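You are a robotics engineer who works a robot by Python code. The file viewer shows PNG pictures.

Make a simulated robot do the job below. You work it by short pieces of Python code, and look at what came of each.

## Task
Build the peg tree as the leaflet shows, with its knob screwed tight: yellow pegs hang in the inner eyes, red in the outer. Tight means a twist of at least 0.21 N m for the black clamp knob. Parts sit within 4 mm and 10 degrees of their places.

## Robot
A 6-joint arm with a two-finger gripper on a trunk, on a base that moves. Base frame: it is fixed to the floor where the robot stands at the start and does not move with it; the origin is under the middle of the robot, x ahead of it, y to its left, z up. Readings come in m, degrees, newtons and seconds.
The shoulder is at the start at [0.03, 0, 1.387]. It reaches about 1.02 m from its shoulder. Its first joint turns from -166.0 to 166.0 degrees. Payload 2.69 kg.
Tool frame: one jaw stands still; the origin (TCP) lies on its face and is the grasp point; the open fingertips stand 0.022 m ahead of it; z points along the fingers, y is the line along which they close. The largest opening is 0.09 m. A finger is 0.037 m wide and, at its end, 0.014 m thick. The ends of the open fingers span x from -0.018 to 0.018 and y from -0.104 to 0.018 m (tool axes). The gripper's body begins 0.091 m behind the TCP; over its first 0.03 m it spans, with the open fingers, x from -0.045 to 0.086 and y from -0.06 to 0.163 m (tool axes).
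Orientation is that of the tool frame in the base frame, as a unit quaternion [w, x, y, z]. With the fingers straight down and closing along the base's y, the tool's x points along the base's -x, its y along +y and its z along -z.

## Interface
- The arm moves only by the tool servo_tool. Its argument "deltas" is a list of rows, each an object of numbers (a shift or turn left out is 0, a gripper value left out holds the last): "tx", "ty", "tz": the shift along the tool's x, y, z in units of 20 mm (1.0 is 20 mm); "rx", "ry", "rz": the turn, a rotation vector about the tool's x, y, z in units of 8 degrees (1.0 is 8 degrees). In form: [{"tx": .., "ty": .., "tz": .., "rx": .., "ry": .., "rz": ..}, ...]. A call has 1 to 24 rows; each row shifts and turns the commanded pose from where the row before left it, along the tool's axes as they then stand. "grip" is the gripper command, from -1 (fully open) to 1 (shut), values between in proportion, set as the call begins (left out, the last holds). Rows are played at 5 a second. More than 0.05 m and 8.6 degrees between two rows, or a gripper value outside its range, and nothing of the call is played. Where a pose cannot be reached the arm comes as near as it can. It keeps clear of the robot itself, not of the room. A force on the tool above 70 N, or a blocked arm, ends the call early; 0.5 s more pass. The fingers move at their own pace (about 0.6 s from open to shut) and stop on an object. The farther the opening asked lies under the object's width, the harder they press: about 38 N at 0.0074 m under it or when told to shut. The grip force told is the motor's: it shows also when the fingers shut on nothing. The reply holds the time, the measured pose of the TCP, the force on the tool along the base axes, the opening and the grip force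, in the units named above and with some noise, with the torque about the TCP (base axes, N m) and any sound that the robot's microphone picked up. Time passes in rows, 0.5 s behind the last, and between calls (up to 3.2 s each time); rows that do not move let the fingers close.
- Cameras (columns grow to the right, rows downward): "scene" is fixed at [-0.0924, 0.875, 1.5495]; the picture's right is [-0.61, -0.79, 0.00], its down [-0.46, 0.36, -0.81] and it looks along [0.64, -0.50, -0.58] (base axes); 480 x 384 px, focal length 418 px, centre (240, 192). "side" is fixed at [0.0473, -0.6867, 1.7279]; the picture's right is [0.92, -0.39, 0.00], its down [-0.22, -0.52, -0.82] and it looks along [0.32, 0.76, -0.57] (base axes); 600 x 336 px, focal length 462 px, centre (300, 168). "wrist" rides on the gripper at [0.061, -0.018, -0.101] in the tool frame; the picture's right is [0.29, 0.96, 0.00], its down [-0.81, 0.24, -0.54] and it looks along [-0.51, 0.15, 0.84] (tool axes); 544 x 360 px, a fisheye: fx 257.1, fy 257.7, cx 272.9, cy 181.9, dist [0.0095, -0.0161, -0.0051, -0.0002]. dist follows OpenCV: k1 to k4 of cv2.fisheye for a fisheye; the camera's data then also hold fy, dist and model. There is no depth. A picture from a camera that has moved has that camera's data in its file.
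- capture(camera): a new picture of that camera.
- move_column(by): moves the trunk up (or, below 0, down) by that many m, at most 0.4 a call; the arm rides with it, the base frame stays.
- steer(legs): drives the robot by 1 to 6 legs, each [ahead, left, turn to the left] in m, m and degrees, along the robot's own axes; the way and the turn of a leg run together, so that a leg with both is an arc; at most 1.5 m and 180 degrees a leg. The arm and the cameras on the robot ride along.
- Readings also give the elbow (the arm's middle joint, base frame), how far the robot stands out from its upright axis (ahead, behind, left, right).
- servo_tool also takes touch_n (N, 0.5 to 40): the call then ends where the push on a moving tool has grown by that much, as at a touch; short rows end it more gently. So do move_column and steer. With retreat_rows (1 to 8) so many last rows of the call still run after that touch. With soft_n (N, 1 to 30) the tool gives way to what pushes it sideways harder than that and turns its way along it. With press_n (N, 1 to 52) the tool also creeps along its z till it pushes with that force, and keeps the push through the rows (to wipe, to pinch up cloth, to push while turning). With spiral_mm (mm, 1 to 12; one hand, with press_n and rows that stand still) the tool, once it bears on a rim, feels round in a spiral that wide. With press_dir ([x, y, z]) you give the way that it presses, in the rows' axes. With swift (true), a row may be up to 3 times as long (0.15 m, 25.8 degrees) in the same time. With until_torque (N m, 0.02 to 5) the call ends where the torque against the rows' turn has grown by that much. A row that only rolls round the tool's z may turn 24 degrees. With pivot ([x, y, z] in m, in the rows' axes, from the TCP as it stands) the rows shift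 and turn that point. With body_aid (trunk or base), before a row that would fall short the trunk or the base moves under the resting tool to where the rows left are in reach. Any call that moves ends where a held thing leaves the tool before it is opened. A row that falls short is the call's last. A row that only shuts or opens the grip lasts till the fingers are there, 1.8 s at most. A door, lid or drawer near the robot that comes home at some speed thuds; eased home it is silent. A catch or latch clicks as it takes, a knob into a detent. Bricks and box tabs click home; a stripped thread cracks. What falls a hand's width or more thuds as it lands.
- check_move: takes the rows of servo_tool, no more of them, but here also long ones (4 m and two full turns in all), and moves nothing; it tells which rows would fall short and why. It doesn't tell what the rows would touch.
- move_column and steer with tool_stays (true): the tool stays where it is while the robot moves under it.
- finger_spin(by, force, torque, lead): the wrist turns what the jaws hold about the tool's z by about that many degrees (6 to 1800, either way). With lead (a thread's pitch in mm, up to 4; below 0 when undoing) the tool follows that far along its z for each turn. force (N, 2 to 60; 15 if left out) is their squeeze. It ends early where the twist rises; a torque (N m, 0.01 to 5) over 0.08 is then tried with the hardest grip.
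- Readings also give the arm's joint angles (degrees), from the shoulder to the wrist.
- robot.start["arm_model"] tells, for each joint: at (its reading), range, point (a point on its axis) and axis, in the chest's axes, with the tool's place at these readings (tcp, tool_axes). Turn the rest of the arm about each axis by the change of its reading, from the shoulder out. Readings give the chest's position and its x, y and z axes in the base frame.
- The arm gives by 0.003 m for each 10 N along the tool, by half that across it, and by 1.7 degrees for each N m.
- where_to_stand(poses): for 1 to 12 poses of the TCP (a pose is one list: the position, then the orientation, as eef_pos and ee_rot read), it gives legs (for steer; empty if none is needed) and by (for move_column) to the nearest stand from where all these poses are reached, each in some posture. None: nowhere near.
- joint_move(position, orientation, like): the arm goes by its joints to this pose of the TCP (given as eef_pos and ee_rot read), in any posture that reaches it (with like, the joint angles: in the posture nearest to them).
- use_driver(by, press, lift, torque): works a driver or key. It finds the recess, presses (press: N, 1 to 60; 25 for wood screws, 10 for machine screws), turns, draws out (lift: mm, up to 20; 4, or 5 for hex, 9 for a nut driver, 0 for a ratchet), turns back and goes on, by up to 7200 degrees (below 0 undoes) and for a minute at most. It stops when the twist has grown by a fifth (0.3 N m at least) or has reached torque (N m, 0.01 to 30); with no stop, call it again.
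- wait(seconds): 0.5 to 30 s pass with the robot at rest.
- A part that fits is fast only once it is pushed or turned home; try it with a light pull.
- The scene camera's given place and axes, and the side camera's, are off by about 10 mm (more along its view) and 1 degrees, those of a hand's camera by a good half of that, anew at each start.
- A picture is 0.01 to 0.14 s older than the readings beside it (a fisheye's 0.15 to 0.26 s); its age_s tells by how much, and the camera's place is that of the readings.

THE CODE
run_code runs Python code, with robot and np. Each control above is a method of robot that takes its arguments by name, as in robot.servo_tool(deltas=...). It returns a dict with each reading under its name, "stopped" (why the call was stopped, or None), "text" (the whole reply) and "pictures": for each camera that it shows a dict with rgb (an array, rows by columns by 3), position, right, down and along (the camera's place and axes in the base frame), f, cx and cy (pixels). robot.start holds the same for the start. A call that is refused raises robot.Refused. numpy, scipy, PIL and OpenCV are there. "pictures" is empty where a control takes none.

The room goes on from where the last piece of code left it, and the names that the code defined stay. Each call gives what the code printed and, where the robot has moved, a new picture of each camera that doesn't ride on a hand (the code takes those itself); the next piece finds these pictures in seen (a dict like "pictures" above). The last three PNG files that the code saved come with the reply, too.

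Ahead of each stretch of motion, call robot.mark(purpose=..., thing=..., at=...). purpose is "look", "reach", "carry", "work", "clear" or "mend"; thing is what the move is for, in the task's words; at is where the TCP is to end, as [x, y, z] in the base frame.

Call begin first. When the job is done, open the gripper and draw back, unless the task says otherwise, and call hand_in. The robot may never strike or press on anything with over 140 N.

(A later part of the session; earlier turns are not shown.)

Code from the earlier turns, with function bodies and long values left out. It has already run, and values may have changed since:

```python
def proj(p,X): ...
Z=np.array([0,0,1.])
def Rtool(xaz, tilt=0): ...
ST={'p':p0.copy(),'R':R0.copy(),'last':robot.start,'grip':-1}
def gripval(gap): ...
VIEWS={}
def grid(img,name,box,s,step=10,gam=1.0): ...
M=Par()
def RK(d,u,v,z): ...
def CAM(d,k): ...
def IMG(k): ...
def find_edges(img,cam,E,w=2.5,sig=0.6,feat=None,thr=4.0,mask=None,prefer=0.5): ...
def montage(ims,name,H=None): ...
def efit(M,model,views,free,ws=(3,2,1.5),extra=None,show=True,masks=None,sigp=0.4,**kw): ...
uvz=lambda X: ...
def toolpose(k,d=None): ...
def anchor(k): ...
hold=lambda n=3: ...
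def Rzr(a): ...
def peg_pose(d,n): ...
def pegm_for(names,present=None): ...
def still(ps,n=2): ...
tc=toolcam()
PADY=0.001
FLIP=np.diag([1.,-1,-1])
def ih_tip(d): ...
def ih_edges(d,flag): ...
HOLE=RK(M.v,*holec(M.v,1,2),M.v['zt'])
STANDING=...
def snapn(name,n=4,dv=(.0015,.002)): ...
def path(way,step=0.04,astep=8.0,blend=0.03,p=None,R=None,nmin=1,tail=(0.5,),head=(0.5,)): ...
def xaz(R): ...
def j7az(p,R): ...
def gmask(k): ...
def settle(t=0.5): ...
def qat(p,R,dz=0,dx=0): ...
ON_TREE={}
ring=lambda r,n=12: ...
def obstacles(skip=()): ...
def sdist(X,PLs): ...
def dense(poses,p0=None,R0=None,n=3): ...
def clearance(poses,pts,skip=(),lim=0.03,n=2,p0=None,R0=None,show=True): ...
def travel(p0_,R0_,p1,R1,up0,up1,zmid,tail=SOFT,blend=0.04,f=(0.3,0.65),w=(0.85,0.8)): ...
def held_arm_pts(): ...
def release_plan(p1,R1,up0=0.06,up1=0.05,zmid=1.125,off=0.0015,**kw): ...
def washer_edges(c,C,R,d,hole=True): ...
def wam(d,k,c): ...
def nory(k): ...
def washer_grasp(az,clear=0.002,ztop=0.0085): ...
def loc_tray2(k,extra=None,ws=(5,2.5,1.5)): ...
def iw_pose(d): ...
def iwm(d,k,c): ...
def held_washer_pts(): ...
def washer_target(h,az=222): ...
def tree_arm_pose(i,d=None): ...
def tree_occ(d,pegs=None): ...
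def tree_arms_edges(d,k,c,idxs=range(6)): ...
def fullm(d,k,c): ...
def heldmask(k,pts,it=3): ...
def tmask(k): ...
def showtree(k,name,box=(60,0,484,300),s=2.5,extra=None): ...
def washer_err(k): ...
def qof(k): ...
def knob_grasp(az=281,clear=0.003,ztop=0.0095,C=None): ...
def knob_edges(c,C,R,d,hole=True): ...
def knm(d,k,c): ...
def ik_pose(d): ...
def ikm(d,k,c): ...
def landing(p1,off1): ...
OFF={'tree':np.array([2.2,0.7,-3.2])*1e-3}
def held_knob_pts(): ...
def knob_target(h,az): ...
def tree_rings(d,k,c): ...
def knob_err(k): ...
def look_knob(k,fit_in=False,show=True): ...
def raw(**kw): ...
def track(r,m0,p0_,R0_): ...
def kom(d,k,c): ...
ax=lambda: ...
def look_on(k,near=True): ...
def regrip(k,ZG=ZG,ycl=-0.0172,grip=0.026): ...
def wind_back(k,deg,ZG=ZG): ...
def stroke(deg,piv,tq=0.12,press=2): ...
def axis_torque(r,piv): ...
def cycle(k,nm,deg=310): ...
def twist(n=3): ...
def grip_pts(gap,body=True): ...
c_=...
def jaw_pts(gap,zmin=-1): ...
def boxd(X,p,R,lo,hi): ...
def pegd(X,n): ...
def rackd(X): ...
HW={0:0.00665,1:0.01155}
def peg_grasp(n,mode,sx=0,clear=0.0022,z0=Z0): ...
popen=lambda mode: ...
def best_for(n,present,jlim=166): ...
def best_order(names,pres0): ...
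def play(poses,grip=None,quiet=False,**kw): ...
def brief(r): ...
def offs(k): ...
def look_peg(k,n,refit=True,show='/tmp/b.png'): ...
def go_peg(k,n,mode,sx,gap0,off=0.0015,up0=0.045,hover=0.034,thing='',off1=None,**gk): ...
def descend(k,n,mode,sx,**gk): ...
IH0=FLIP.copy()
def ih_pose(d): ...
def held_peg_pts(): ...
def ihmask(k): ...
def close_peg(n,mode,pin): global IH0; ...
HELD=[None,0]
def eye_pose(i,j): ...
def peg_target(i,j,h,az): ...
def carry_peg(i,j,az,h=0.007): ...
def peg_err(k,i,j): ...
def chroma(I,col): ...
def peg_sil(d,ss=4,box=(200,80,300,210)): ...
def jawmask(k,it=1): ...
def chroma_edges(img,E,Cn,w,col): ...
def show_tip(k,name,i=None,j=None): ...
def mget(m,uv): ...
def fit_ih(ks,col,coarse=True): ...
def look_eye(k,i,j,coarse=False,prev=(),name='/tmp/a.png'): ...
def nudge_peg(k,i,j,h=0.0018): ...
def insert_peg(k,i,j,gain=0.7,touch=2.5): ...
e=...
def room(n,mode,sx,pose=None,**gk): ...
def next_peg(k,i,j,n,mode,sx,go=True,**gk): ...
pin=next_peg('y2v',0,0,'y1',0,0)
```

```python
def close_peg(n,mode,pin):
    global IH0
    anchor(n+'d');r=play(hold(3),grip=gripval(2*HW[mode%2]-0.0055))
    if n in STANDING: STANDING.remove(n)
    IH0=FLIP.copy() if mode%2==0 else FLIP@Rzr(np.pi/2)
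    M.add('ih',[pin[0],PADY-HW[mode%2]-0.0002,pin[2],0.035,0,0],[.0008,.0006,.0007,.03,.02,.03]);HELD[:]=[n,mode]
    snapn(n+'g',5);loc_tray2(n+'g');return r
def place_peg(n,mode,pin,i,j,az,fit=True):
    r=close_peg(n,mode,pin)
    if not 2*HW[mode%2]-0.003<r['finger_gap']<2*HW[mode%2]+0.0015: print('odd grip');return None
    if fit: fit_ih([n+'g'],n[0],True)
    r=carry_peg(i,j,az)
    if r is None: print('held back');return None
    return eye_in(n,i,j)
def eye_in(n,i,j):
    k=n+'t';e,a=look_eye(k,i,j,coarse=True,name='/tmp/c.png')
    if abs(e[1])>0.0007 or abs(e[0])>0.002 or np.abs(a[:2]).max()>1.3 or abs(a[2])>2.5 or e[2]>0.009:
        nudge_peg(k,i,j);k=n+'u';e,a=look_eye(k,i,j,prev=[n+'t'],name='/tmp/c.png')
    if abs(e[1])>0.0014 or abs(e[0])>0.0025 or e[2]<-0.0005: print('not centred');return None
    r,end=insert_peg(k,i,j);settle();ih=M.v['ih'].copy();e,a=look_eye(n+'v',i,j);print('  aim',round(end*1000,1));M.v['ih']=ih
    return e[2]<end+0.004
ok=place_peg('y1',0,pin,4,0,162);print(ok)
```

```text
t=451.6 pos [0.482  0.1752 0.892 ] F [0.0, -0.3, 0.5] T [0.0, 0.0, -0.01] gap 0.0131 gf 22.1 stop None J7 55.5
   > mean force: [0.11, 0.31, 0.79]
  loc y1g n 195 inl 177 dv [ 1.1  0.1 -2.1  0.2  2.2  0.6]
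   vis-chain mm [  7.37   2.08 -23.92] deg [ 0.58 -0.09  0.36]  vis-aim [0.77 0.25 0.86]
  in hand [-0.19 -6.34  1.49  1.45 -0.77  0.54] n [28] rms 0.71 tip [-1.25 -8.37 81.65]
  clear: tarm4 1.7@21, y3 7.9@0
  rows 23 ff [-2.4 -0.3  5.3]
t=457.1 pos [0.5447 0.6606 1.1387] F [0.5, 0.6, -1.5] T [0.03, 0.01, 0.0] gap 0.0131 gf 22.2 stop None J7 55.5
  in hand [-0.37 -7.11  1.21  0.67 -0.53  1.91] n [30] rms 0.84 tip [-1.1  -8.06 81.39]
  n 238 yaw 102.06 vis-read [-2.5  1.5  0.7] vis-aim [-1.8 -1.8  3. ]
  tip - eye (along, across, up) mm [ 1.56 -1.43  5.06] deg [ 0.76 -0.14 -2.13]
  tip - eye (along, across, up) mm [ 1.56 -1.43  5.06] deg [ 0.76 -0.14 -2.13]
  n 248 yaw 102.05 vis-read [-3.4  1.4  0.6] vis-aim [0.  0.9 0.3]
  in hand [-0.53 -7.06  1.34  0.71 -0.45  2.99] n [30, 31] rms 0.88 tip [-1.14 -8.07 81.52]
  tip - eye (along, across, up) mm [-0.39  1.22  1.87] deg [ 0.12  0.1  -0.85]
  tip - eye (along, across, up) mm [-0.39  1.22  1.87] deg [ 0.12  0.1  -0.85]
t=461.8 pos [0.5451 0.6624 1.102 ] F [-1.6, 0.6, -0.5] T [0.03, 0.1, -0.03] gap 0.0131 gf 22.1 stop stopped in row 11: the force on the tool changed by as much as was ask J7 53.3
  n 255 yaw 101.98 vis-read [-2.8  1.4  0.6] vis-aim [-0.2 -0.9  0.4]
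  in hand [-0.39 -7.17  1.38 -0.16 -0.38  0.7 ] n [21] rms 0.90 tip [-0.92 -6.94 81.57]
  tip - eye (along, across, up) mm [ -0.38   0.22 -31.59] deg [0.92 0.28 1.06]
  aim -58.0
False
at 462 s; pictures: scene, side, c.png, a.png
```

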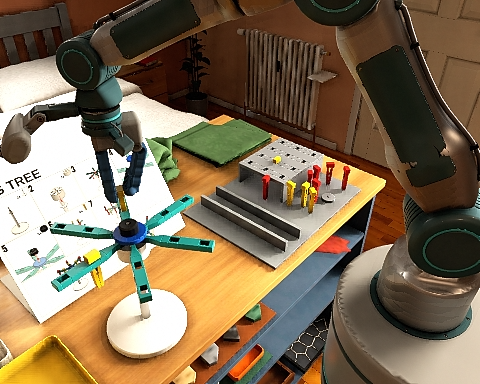

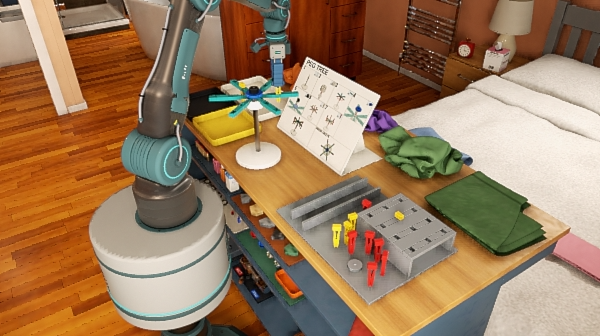

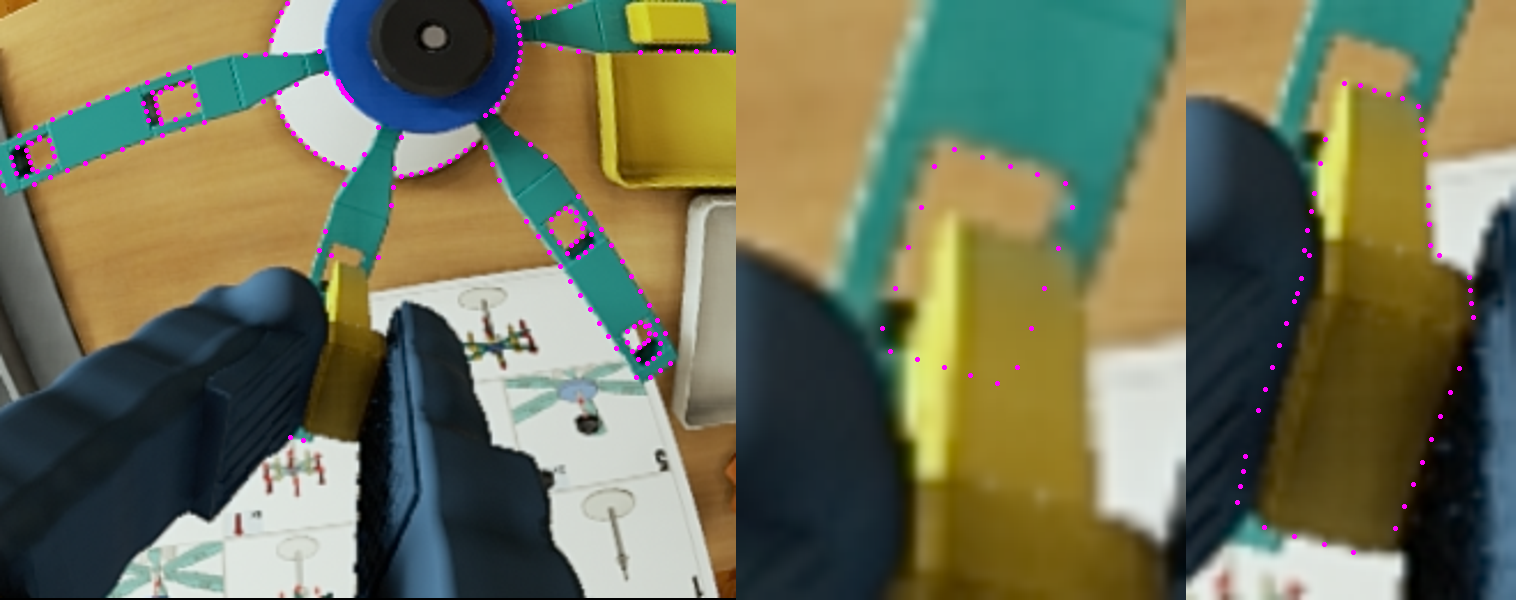

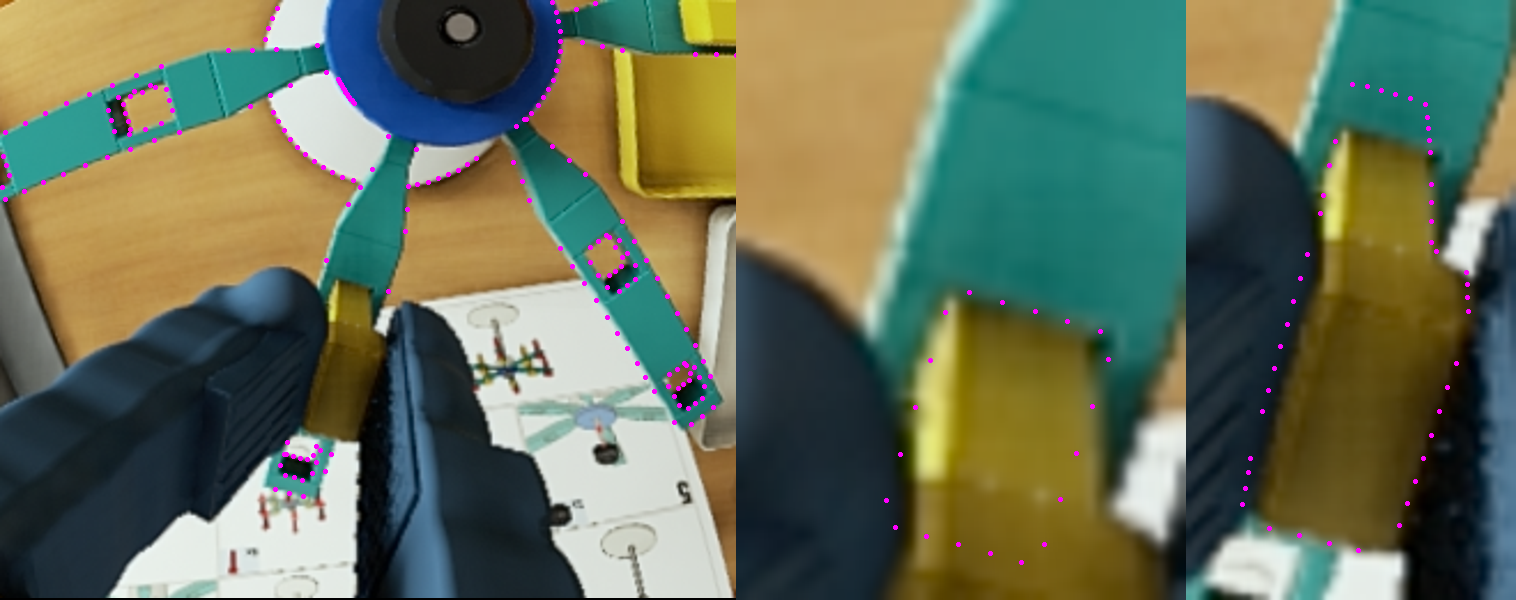

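```python
def insert_peg(k,i,j,gain=0.7,touch=4.5,shift=np.zeros(3),gx=1.0):
    e,a=peg_err(k,i,j);anchor(k);q,Re=eye_pose(i,j);pt,Rt=ST['p'].copy(),ST['R'].copy();base=pt-Re@[e[0]*gx,e[1]*gain,e[2]]+shift
    end=-(0.0672-max(0.009-M.v['ih'][2],0)-0.0015);h=min(max(e[2]-0.001,0.0008),0.003) if e[2]>-0.001 else e[2]-0.001;hs=[h]
    while h>end: h=max(h-(0.0016 if h>-0.002 else 0.0049 if h>end+0.006 else 0.003),end);hs.append(h)
    r=play([(base+h*Re[:,2],Rt) for h in hs],touch_n=touch);return r,end
r,end=insert_peg('y1v',4,0,gain=0,gx=0,shift=0.0005*np.array([-0.94,0.35,0]));settle();ih=M.v['ih'].copy();e,a=look_eye('y1w',4,0);M.v['ih']=ih;print(end)
for sx in (-0.009,-0.006,-0.003): room('y3',2,sx)
if e[2]<end+0.004: pin=next_peg('y1w',4,0,'y3',2,-0.008)
```

```text
tip - eye (along, across, up) mm [ -0.13  -0.91 -31.56] deg [ 0.03  0.2  -1.23]
t=464.0 pos [0.5448 0.6628 1.0754] F [-0.7, 0.0, -0.4] T [-0.04, 0.01, -0.01] gap 0.0131 gf 23.1 stop None J7 53.4
  n 210 yaw 101.99 vis-read [-3.   0.2  0.4] vis-aim [ 0.1 -0.5 -0.6]
  in hand [-0.25 -7.17  1.52  1.04  0.15  0.19] n [17] rms 0.65 tip [-0.04 -8.63 81.7 ]
  tip - eye (along, across, up) mm [ -1.11  -2.   -58.91] deg [-0.45  0.66  1.39]
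-0.05803976502704082
   room y3 2 -9 [('y4', 10.3), ('r5', 12.6), ('y5', 32.6)]
   room y3 2 -6 [('y4', 7.3), ('r5', 9.9), ('y5', 29.8)]
   room y3 2 -3 [('y4', 4.4), ('r5', 7.1), ('y5', 27.1)]
  clear: y3 14.1@14, y4 14.1@14
t=470.9 pos [0.5052 0.1531 0.9239] F [0.7, -0.3, -0.1] T [0.04, -0.02, 0.01] gap 0.0197 gf 0.1 stop None J7 2.4
  loc y3p n 146 inl 121 dv [-0.  -0.   0.3 -2.2  1.2  1.2]
   vis-chain mm [  5.34   1.95 -24.28] deg [ 0.93 -0.48  0.13]  vis-aim [ 0.63  1.26 -0.72]
   y3 moved [-0.41 -0.03 -4.83] n 21
   head top in tool [-10.6  -8.5  35.4] yaw -4.9
/tmp/b.png box (110, 20, 430, 300) s 3
   room y3 2 -8 [('y4', 8.3), ('r5', 13.4), ('y5', 30.6)]
t=474.2 pos [0.5091 0.1512 0.8908] F [-0.3, 0.1, -0.6] T [0.0, -0.01, -0.02] gap 0.0197 gf 0.0 stop None J7 7.2
  loc y3d n 116 inl 107 dv [ 0.1  1.5 -1.7 -1.8  2.6  1.7]
   vis-chain mm [  7.3    2.13 -24.51] deg [ 0.87 -0.55  0.3 ]  vis-aim [ 1.68 -0.37 -0.23]
   head top in tool [-6.3 -8.3  1.8] yaw -0.2
/tmp/b.png box (110, 20, 430, 300) s 3
at 475 s; pictures: scene, side, a.png, b.png
```

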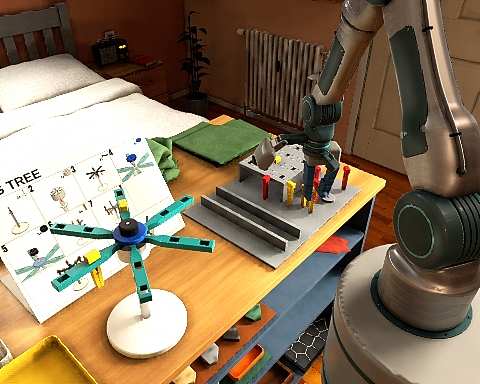

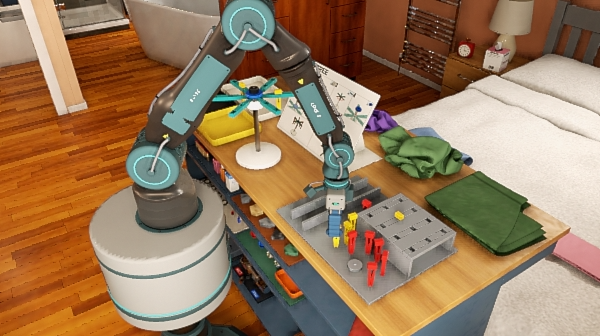

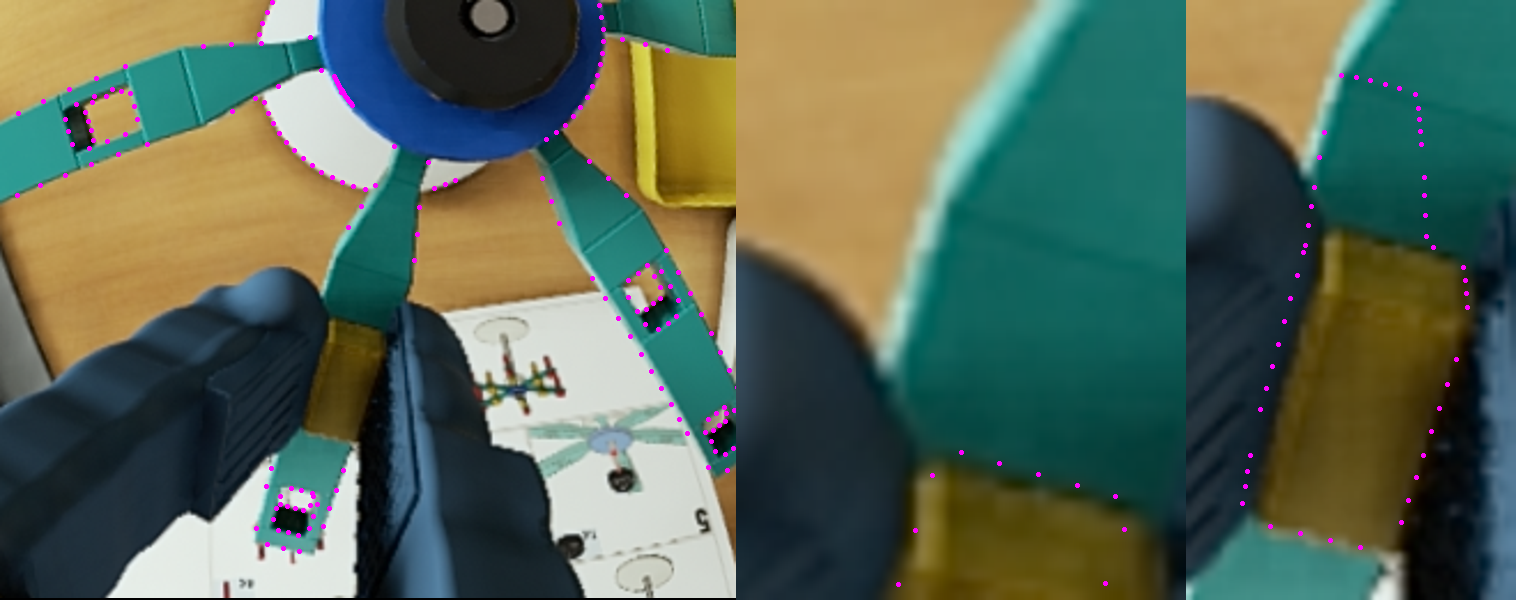

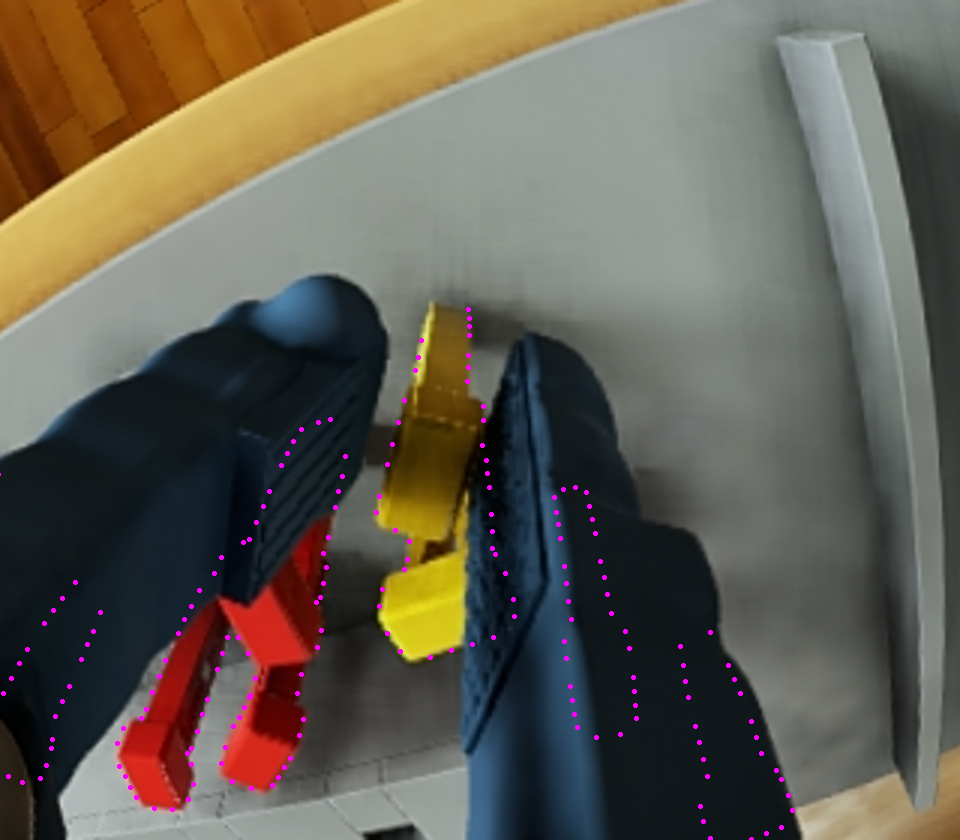

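```python
def close_peg(n,mode,pin):
    global IH0
    anchor(n+'d');r=play(hold(3),grip=gripval(2*HW[mode%2]-0.0055))
    if n in STANDING: STANDING.remove(n)
    IH0=FLIP.copy() if mode%2==0 else FLIP@Rzr(np.pi/2)
    M.add('ih',[pin[0],PADY-HW[mode%2]-0.0003,pin[2],0.035,0,0],[.0006,.00015,.0006,.03,.015,.008]);HELD[:]=[n,mode]
    snapn(n+'g',5);loc_tray2(n+'g');return r
ok=place_peg('y3',2,pin,2,0,222);print(ok)
```

```text
t=475.9 pos [0.5087 0.1514 0.8905] F [0.4, 0.5, 0.4] T [0.01, -0.02, 0.01] gap 0.0131 gf 22.5 stop None J7 7.2
   > mean force: [0.13, 0.24, 0.22]
  loc y3g n 82 inl 78 dv [ 0.1  1.4 -1.5 -0.2  2.1  1.6]
   vis-chain mm [  6.81   2.47 -24.62] deg [ 1.04 -0.48  0.3 ]  vis-aim [-0.49  0.33 -0.11]
  in hand [-6.79 -5.97  1.7   2.67 -0.19 -0.06] n [29] rms 0.65 tip [-7.05 -9.7  81.8 ]
  clear: y4 5.4@0, tarm2 5.9@21, r5 10.5@0
  rows 23 ff [0.4 1.2 1.1]
t=481.3 pos [0.4001 0.6239 1.1406] F [0.2, -0.4, 0.5] T [0.03, 0.02, 0.05] gap 0.0131 gf 22.7 stop None J7 1.1
  in hand [-6.83 -5.96  1.83  2.25 -0.25 -0.24] n [33] rms 0.54 tip [-7.19 -9.11 81.96]
  n 203 yaw 102.04 vis-read [-2.4 -0.4  0.3] vis-aim [ 2.2 -1.6 -1. ]
  tip - eye (along, across, up) mm [0.53 2.59 4.62] deg [-0.38 -0.   -0.26]
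  tip - eye (along, across, up) mm [0.53 2.59 4.62] deg [-0.38 -0.   -0.26]
  n 202 yaw 102.01 vis-read [-3.5  0.9  1.1] vis-aim [-0.6  1.1  1.8]
  in hand [-6.94 -5.95  1.96  2.24 -0.23 -0.39] n [33, 33] rms 0.50 tip [-7.28 -9.08 82.08]
  tip - eye (along, across, up) mm [-0.47 -1.15  3.51] deg [-0.1  -0.08 -0.09]
  tip - eye (along, across, up) mm [-0.47 -1.15  3.51] deg [-0.1  -0.08 -0.09]
t=486.7 pos [0.3966 0.6248 1.0829] F [1.9, -2.0, -0.5] T [-0.06, -0.07, 0.01] gap 0.0131 gf 22.3 stop stopped in row 16: the force on the tool changed by as much as was ask J7 2.0
  n 181 yaw 101.52 vis-read [-2.4  2.4  1. ] vis-aim [-1.3  0.9 -0.1]
  in hand [-6.78 -5.93  1.82  2.43  0.01 -0.25] n [22] rms 0.62 tip [-6.78 -9.34 81.94]
  tip - eye (along, across, up) mm [  0.63   0.13 -52.22] deg [ 0.75 -0.35  0.35]
  aim -58.7
False
at 487 s; pictures: scene, side, c.png, a.png
```

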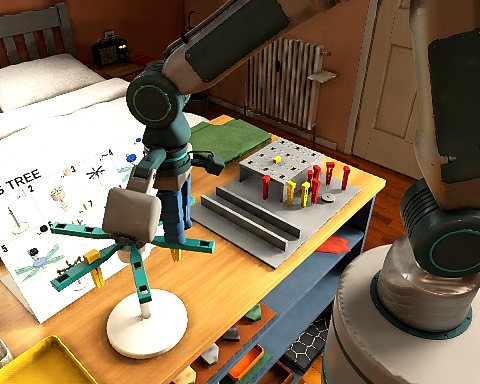

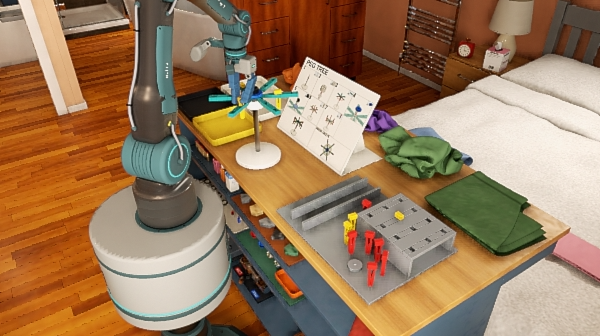

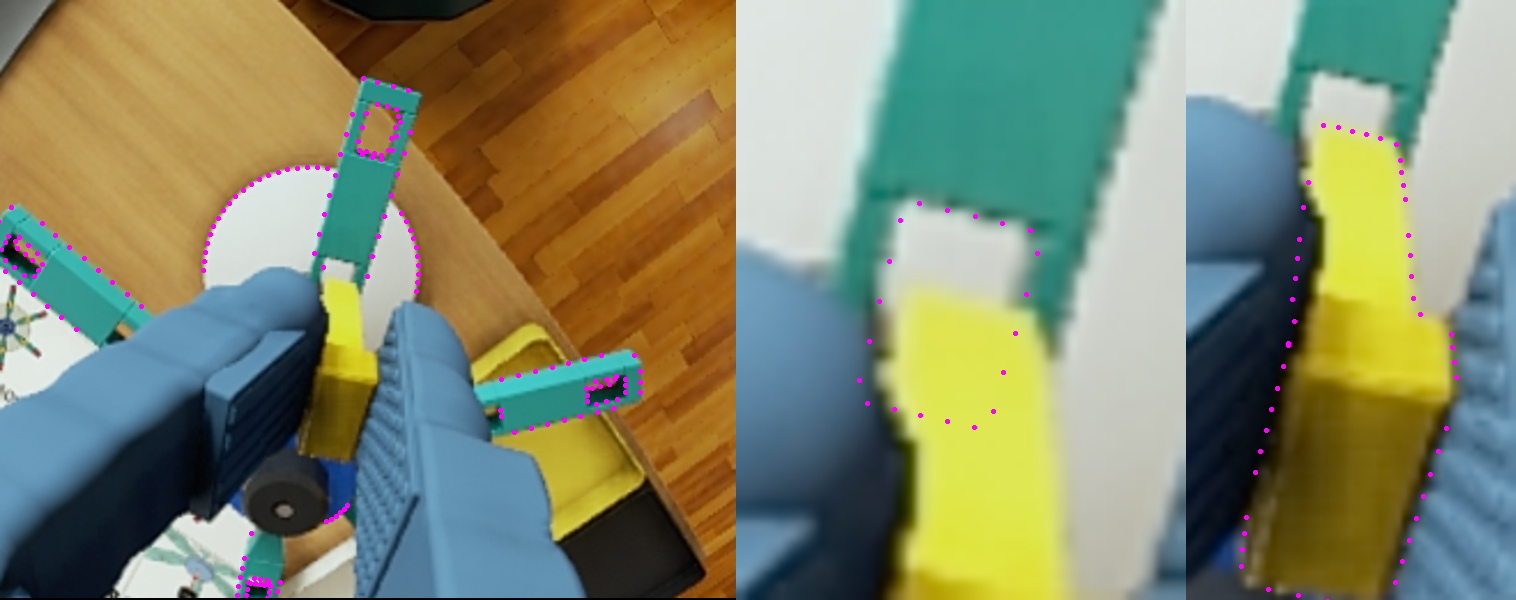

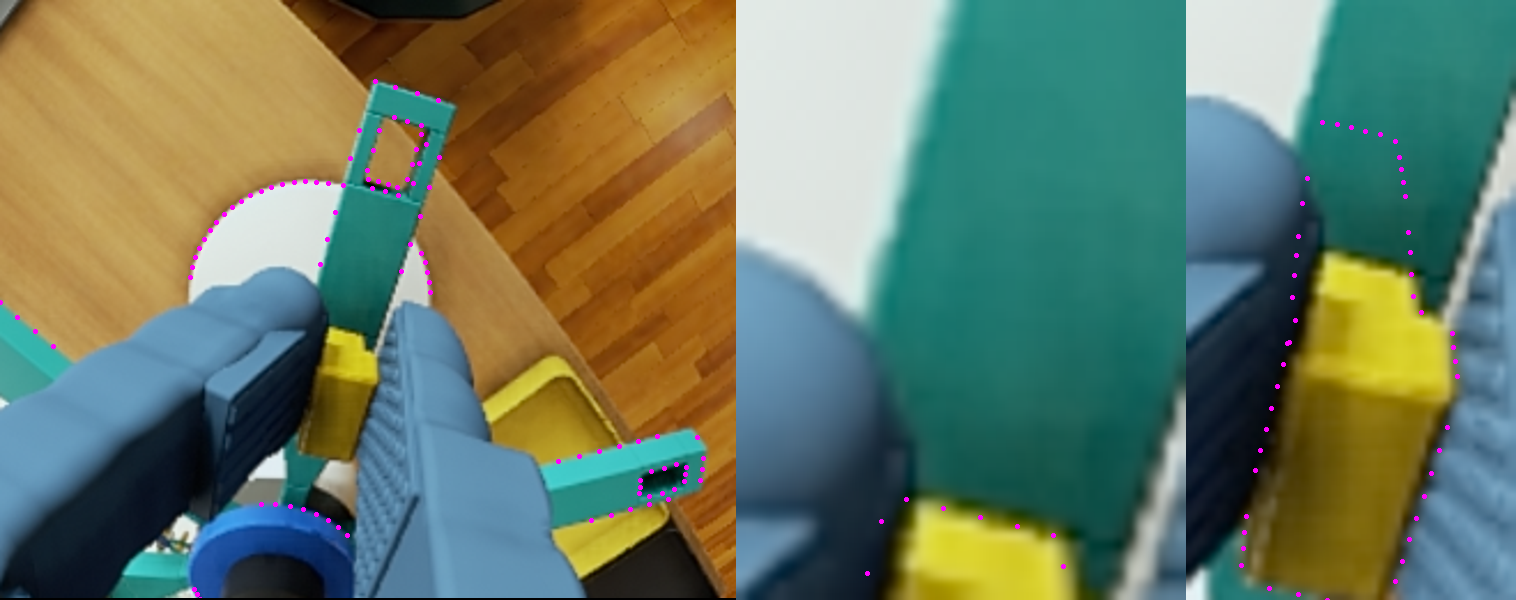

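```python
def insert_peg(k,i,j,gain=0.7,touch=4.5,shift=np.zeros(3),gx=1.0):
    e,a=peg_err(k,i,j);anchor(k);q,Re=eye_pose(i,j);pt,Rt=ST['p'].copy(),ST['R'].copy();base=pt-Re@[e[0]*gx,e[1]*gain,e[2]]+shift
    end=-(0.0672-max(0.009-M.v['ih'][2],0)-0.0015);h=min(max(e[2]-0.001,0.0008),0.003) if e[2]>-0.001 else e[2]-0.001;hs=[h]
    while h>end: h=max(h-(0.0016 if h>-0.002 else 0.0049 if h>end+0.006 else 0.003),end);hs.append(h)
    n0=sum(h>-0.004 for h in hs);r=None
    if n0: r=play([(base+h*Re[:,2],Rt) for h in hs[:n0+1]],touch_n=3,quiet=True)
    if r is not None and r['stopped']: brief(r);return r,end
    r=play([(base+h*Re[:,2],Rt) for h in hs[n0+1 if n0 else 0:]],touch_n=touch,soft_n=1.2);return r,end
r,end=insert_peg('y3v',2,0,gain=0,gx=0,shift=0.0005*np.array([0.67,-0.74,0]));settle();ih=M.v['ih'].copy();e,a=look_eye('y3w',2,0);M.v['ih']=ih;print(end)
```

```text
tip - eye (along, across, up) mm [  0.13  -0.13 -52.36] deg [ 0.56 -0.11  0.48]
t=488.3 pos [0.3972 0.6264 1.0774] F [0.3, -0.5, 0.1] T [-0.03, -0.02, -0.02] gap 0.0131 gf 23.0 stop None J7 1.6
  n 176 yaw 101.48 vis-read [-2.7  1.1  0.4] vis-aim [-0.2 -1.3 -0.6]
  in hand [-6.74 -5.94  1.81  2.69  0.05 -0.19] n [22] rms 0.64 tip [-6.68 -9.71 81.91]
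  tip - eye (along, across, up) mm [  0.08   0.69 -58.49] deg [ 1.02 -0.33  0.33]
-0.05865693919711633
at 489 s; pictures: scene, side, a.png
```

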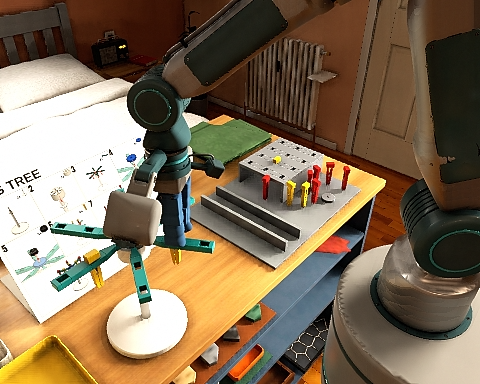

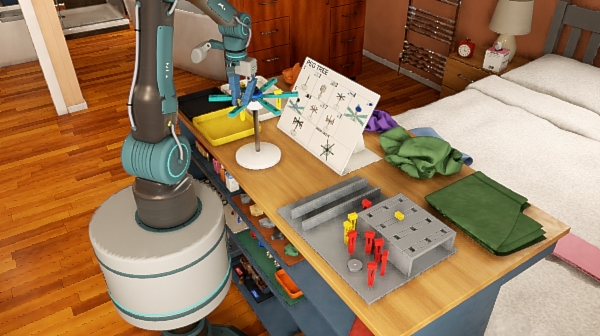

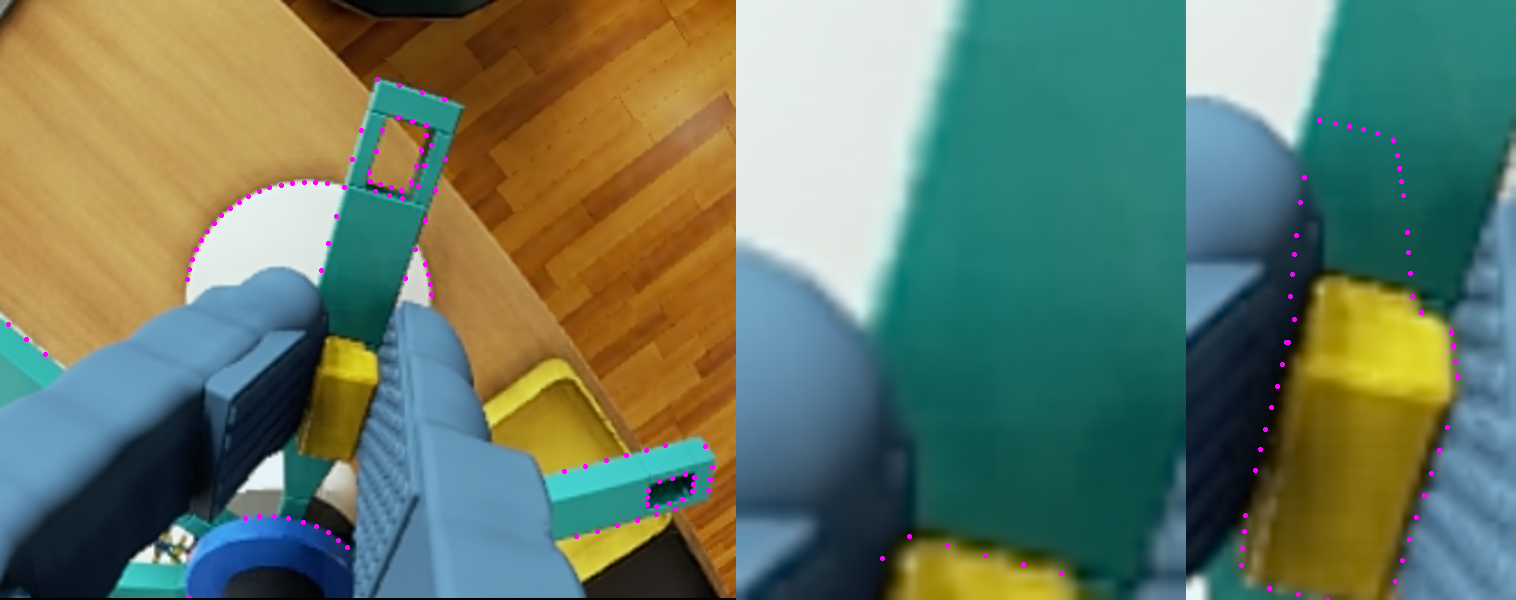

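```python
def options(n,modes=range(4),sxs=np.arange(-0.010,0.0101,0.002),top=4,present=None,**gk):
    out=[];present=STANDING if present is None else present
    for mode in modes:
        G=grip_pts(popen(mode)+0.001,False);G=G[G[:,2]>-0.015]
        for sx in sxs:
            pg,Rg=peg_grasp(n,mode,sx,**gk);X=np.vstack([G@Rg.T+pg+h*Z for h in (0,0.006,0.012)])
            res={k:pegd(X,k) for k in present if k!=n and np.linalg.norm(peg_pose(M.v,k)[0]-pg)<0.09};res['rack']=rackd(X)
            mid=np.degrees(np.arctan2(pg[1]-c_[1],pg[0]-c_[0]-0.026))+180;j7=mid-j7az(pg,Rg);s_=sorted(res.items(),key=lambda x:x[1])[:2]
            out.append((min(s_[0][1],0.008)-abs(sx)*0.1,mode,round(sx*1000),round(j7),[(k,round(float(v)*1000,1)) for k,v in s_]))
    out.sort(key=lambda x:-x[0]);seen_={}
    for o in out:
        if seen_.get(o[1],0)<2 and o[0]>0: seen_[o[1]]=seen_.get(o[1],0)+1;print('  ',n,o[1:])
for n in ('y5','y4'): options(n,z0=0.003)
print('y4 after y5');options('y4',present=[k for k in STANDING if k!='y5'])
print(uvz(HOLE),M.v['y6'],M.v['zt']-M.v['zm'])
ims=[]
for k in ('wp','h1','np','a6p','y1p'):
    c=CAM(M.v,k);uv=proj(c,HOLE+0.008*Z)
    if 15<uv[0]<530 and 15<uv[1]<345: ims.append(grid(IMG(k),'/tmp/t.png',(int(uv[0]-25),int(uv[1]-25),int(uv[0]+25),int(uv[1]+25)),7,gam=0.8));print(k)
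montage(ims,'/tmp/t.png')
```

```text
y5 (0, 0, 164, [('rack', 4.5), ('y4', 5.1)])
   y5 (0, 2, 164, [('y4', 3.2), ('rack', 5.8)])
   y5 (2, 0, -14, [('y4', 0.2), ('rack', 0.8)])
y4 after y5
   y4 (2, 2, -124, [('r5', 9.0), ('rack', 21.9)])
   y4 (2, 4, -123, [('r5', 11.0), ('rack', 21.9)])
   y4 (0, -6, 58, [('r5', 7.9), ('rack', 30.7)])
   y4 (0, -8, 58, [('r5', 9.8), ('rack', 30.7)])
[0.0853 0.133  0.0704] [ 0.0977  0.2416 -0.2735] 0.07041165091403345
wp
h1
np
y1p
at 489 s; pictures: t.png
```

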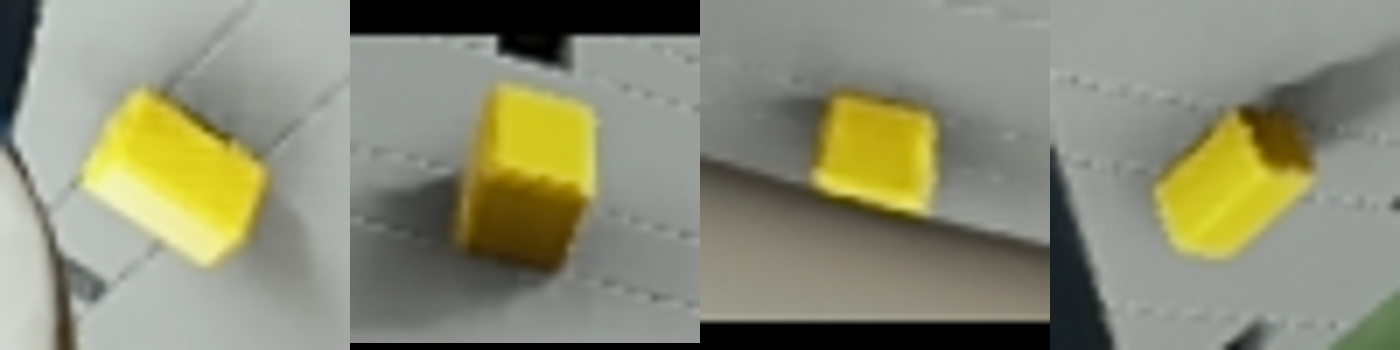

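```python
def peg_pose(d,n): return RK(d,d[n][0],d[n][1],d['zt']+d['pg'][2] if n=='y6' else d['zm']+d['pg'][3]),Rzr(d[n][2]+d['rk'][2])
M.add('y6',[0.0853,0.133,np.pi/2],[.001,.001,.06]);STANDING.append('y6');ks=['wp','h1','y1p','y2p']
for k in ks: VIEWS[k]['standing']=list(VIEWS[k].get('standing',STANDING))+['y6']
F=efit(M,pegm_for(['y6']),ks,['y6'],ws=(3,1.5),masks=gmask,thr=5)
pin=next_peg('y3w',2,0,'y6',1,0,go=False,z0=0.0088)
```

```text
rms 0.8922352257889844
   y6 [0.0862 0.1321 1.5763] +- [0.0001 0.0001 0.0134]
  used {'wp': (4, 68), 'h1': (14, 68), 'y1p': (12, 68), 'y2p': (8, 68)}
  clear: 
t=495.5 pos [0.6892 0.1188 0.9393] F [-0.1, -0.8, 0.4] T [0.0, -0.03, 0.0] gap 0.028 gf 0.1 stop None J7 -28.9
  loc y6p n 160 inl 148 dv [ 0.2 -0.1  0.5 -1.8  2.3  3.1]
   vis-chain mm [  4.23  -1.15 -20.01] deg [ 0.51 -0.33  0.3 ]  vis-aim [-0.74 -0.23 -2.39]
   y6 moved [-0.17  0.04 -1.13] n 12
   head top in tool [ -1.7 -10.   47.1] yaw -1.4
/tmp/b.png box (110, 20, 430, 300) s 3
   room y6 1 0 [('rack', -0.2), ('r6', 59.4), ('r4', 80.8)]
at 496 s; pictures: scene, side, b.png
```

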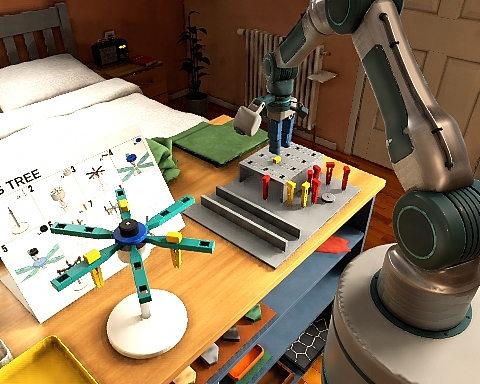

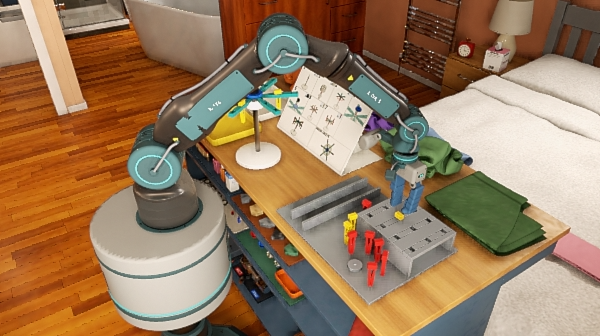

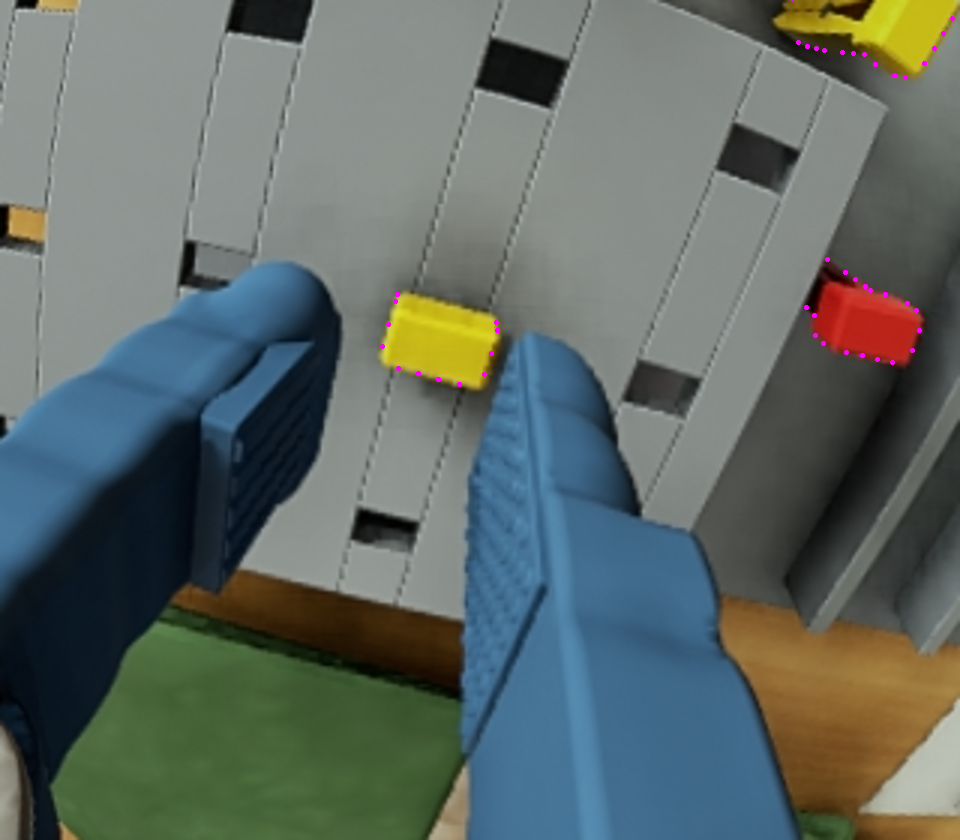

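```python
anchor('y6p');pg,Rg=peg_grasp('y6',1,0,clear=0.0017,z0=0.0075);p_=ST['p'].copy()
ps=path([(np.r_[pg[:2],pg[2]+0.022],Rg)],step=0.0045,astep=2,nmin=2);ps+=path([(pg+0.005*Z,Rg)],step=0.0045,p=ps[-1][0],R=Rg);ps+=path([(pg,Rg)],step=0.0013,p=ps[-1][0],R=Rg)
r=play(ps,touch_n=2.5);settle();pin=look_peg('y6d','y6',refit=True)
```

```text
t=498.3 pos [0.6914 0.121  0.9148] F [0.2, -0.9, 1.6] T [-0.02, -0.01, 0.0] gap 0.028 gf 0.1 stop stopped in row 9: the force on the tool changed by as much as was aske J7 -27.6
  loc y6d n 140 inl 127 dv [ 0.2 -1.5 -1.   1.8  3.   2.8]
   vis-chain mm [  6.09  -1.58 -20.53] deg [ 0.88 -0.39  0.15]  vis-aim [ 1.74 -0.65 -0.54]
   y6 moved [-0.08  0.51  2.1 ] n 9
   head top in tool [  1.7 -10.9  22.1] yaw 2.2
/tmp/b.png box (110, 20, 430, 300) s 3
at 499 s; pictures: scene, side, b.png
```

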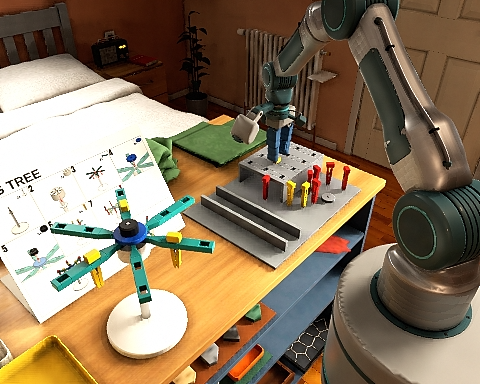

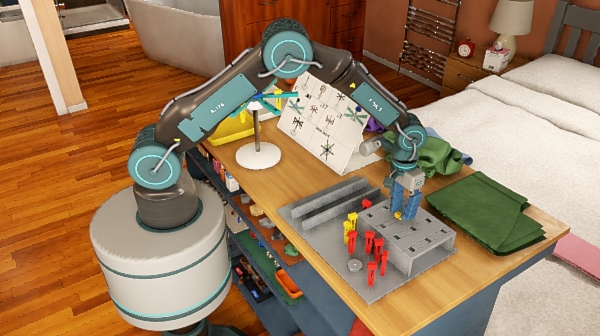

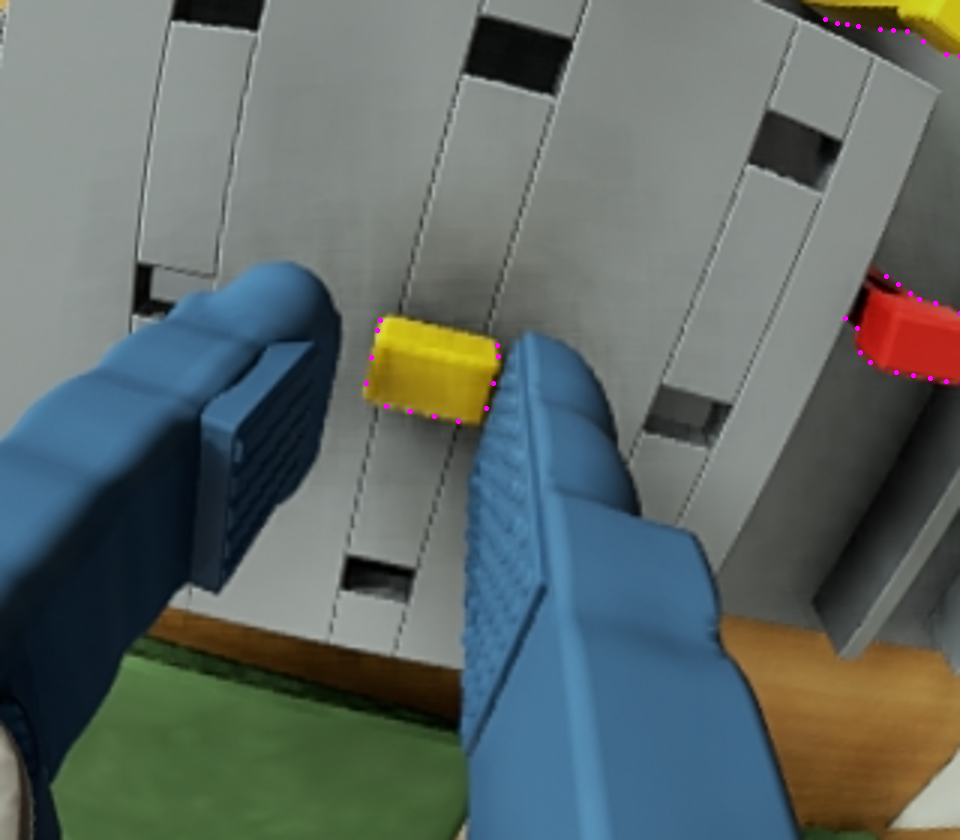

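```python
anchor('y6d');pg,Rg=peg_grasp('y6',1,0,clear=0.0024,z0=0.0075);p_=ST['p'].copy()
ps=[(np.r_[0.5*(pg+p_)[:2],p_[2]+0.001],Rg),(np.r_[pg[:2],p_[2]+0.0005],Rg),(np.r_[pg[:2],p_[2]-0.001],Rg)];ps+=path([(pg+0.005*Z,Rg)],step=0.004,p=ps[-1][0],R=Rg);ps+=path([(pg,Rg)],step=0.0013,p=ps[-1][0],R=Rg)
r=play(ps,touch_n=3);settle();pin=look_peg('y6d','y6',refit=True)
```

```text
t=501.7 pos [0.6881 0.1222 0.8991] F [-0.3, 0.3, 2.6] T [0.04, 0.01, 0.02] gap 0.028 gf 0.1 stop stopped in row 12: the force on the tool changed by as much as was ask J7 -29.1
  loc y6d n 141 inl 126 dv [ 1.6 -0.5 -1.  -0.3  3.   2.6]
   vis-chain mm [  6.27  -2.43 -19.76] deg [ 0.9  -0.14 -0.06]  vis-aim [ 0.09 -1.07  0.76]
   y6 moved [-0.48  0.03 -0.74] n 7
   head top in tool [  0.3 -11.9   8.2] yaw -0.5
/tmp/b.png box (110, 20, 430, 300) s 3
at 502 s; pictures: scene, side, b.png
```

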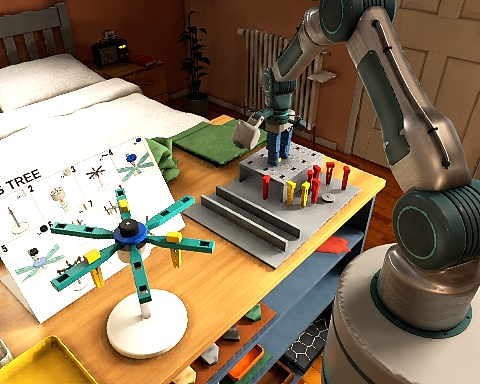

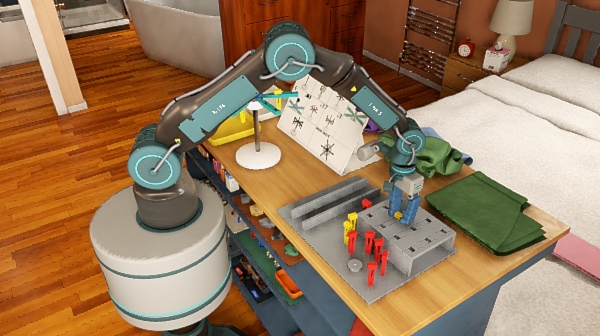

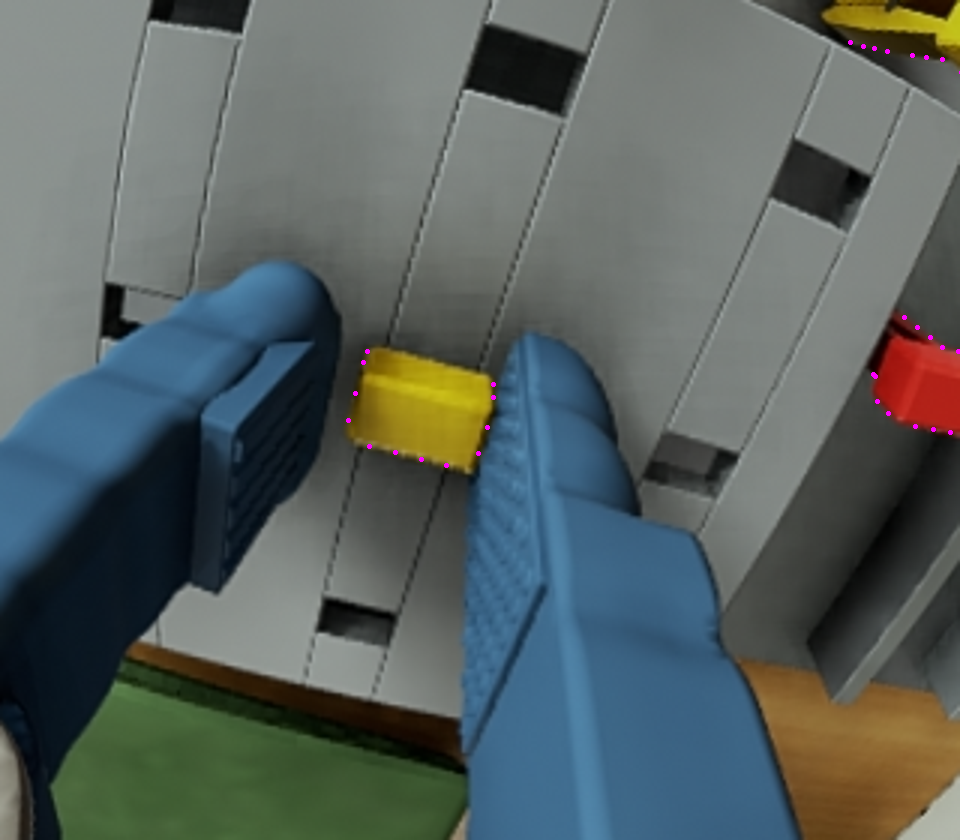

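```python
r=close_peg('y6',1,pin)
if 0.019<r['finger_gap']<0.025:
    anchor('y6g');robot.mark(purpose='carry',thing='yellow peg into an inner eye',at=[float(x) for x in eye_pose(5,0)[0]+0.022*Z])
    r=play(path([(ST['p']+0.076*Z,Rtool(xaz(ST['R'])))],step=0.012,head=(0.3,0.6)),soft_n=2);settle()
    snapn('y6g',5);loc_tray2('y6g');M.add('ih',M.pri['ih'][0],[.0008,.0003,.0007,.04,.03,.02]);fit_ih(['y6g'],'y',True);show_tip('y6g','/tmp/a.png')
    grid(IMG('y6g'),'/tmp/b.png',(200,80,320,210),6,gam=0.7)
```

```text
t=503.1 pos [0.6881 0.122  0.8991] F [-0.4, -0.7, 2.1] T [-0.02, -0.03, -0.01] gap 0.0228 gf 22.4 stop None J7 -29.5
   > mean force: [0.0, 0.25, 1.67]
  loc y6g n 135 inl 124 dv [ 0.6 -0.3  0.8  0.   1.6  1.9]
   vis-chain mm [  6.11  -2.53 -19.79] deg [ 0.92 -0.41  0.26]  vis-aim [-0.16 -0.11 -0.03]
t=505.2 pos [0.6874 0.122  0.9771] F [-0.6, -0.6, -0.5] T [0.03, -0.03, 0.04] gap 0.0228 gf 22.4 stop None J7 -29.4
  loc y6g n 153 inl 144 dv [ 0.5 -1.5  0.5 -0.7  1.1  3.1]
   vis-chain mm [  6.65  -3.61 -21.36] deg [ 0.86 -0.3   0.26]  vis-aim [ 1.09  0.18 -1.58]
  in hand [  0.51 -10.72   7.89   0.69   0.34   0.52] n [34] rms 0.67 tip [  1.   -11.69  88.08]
at 506 s; pictures: scene, side, a.png, b.png
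```

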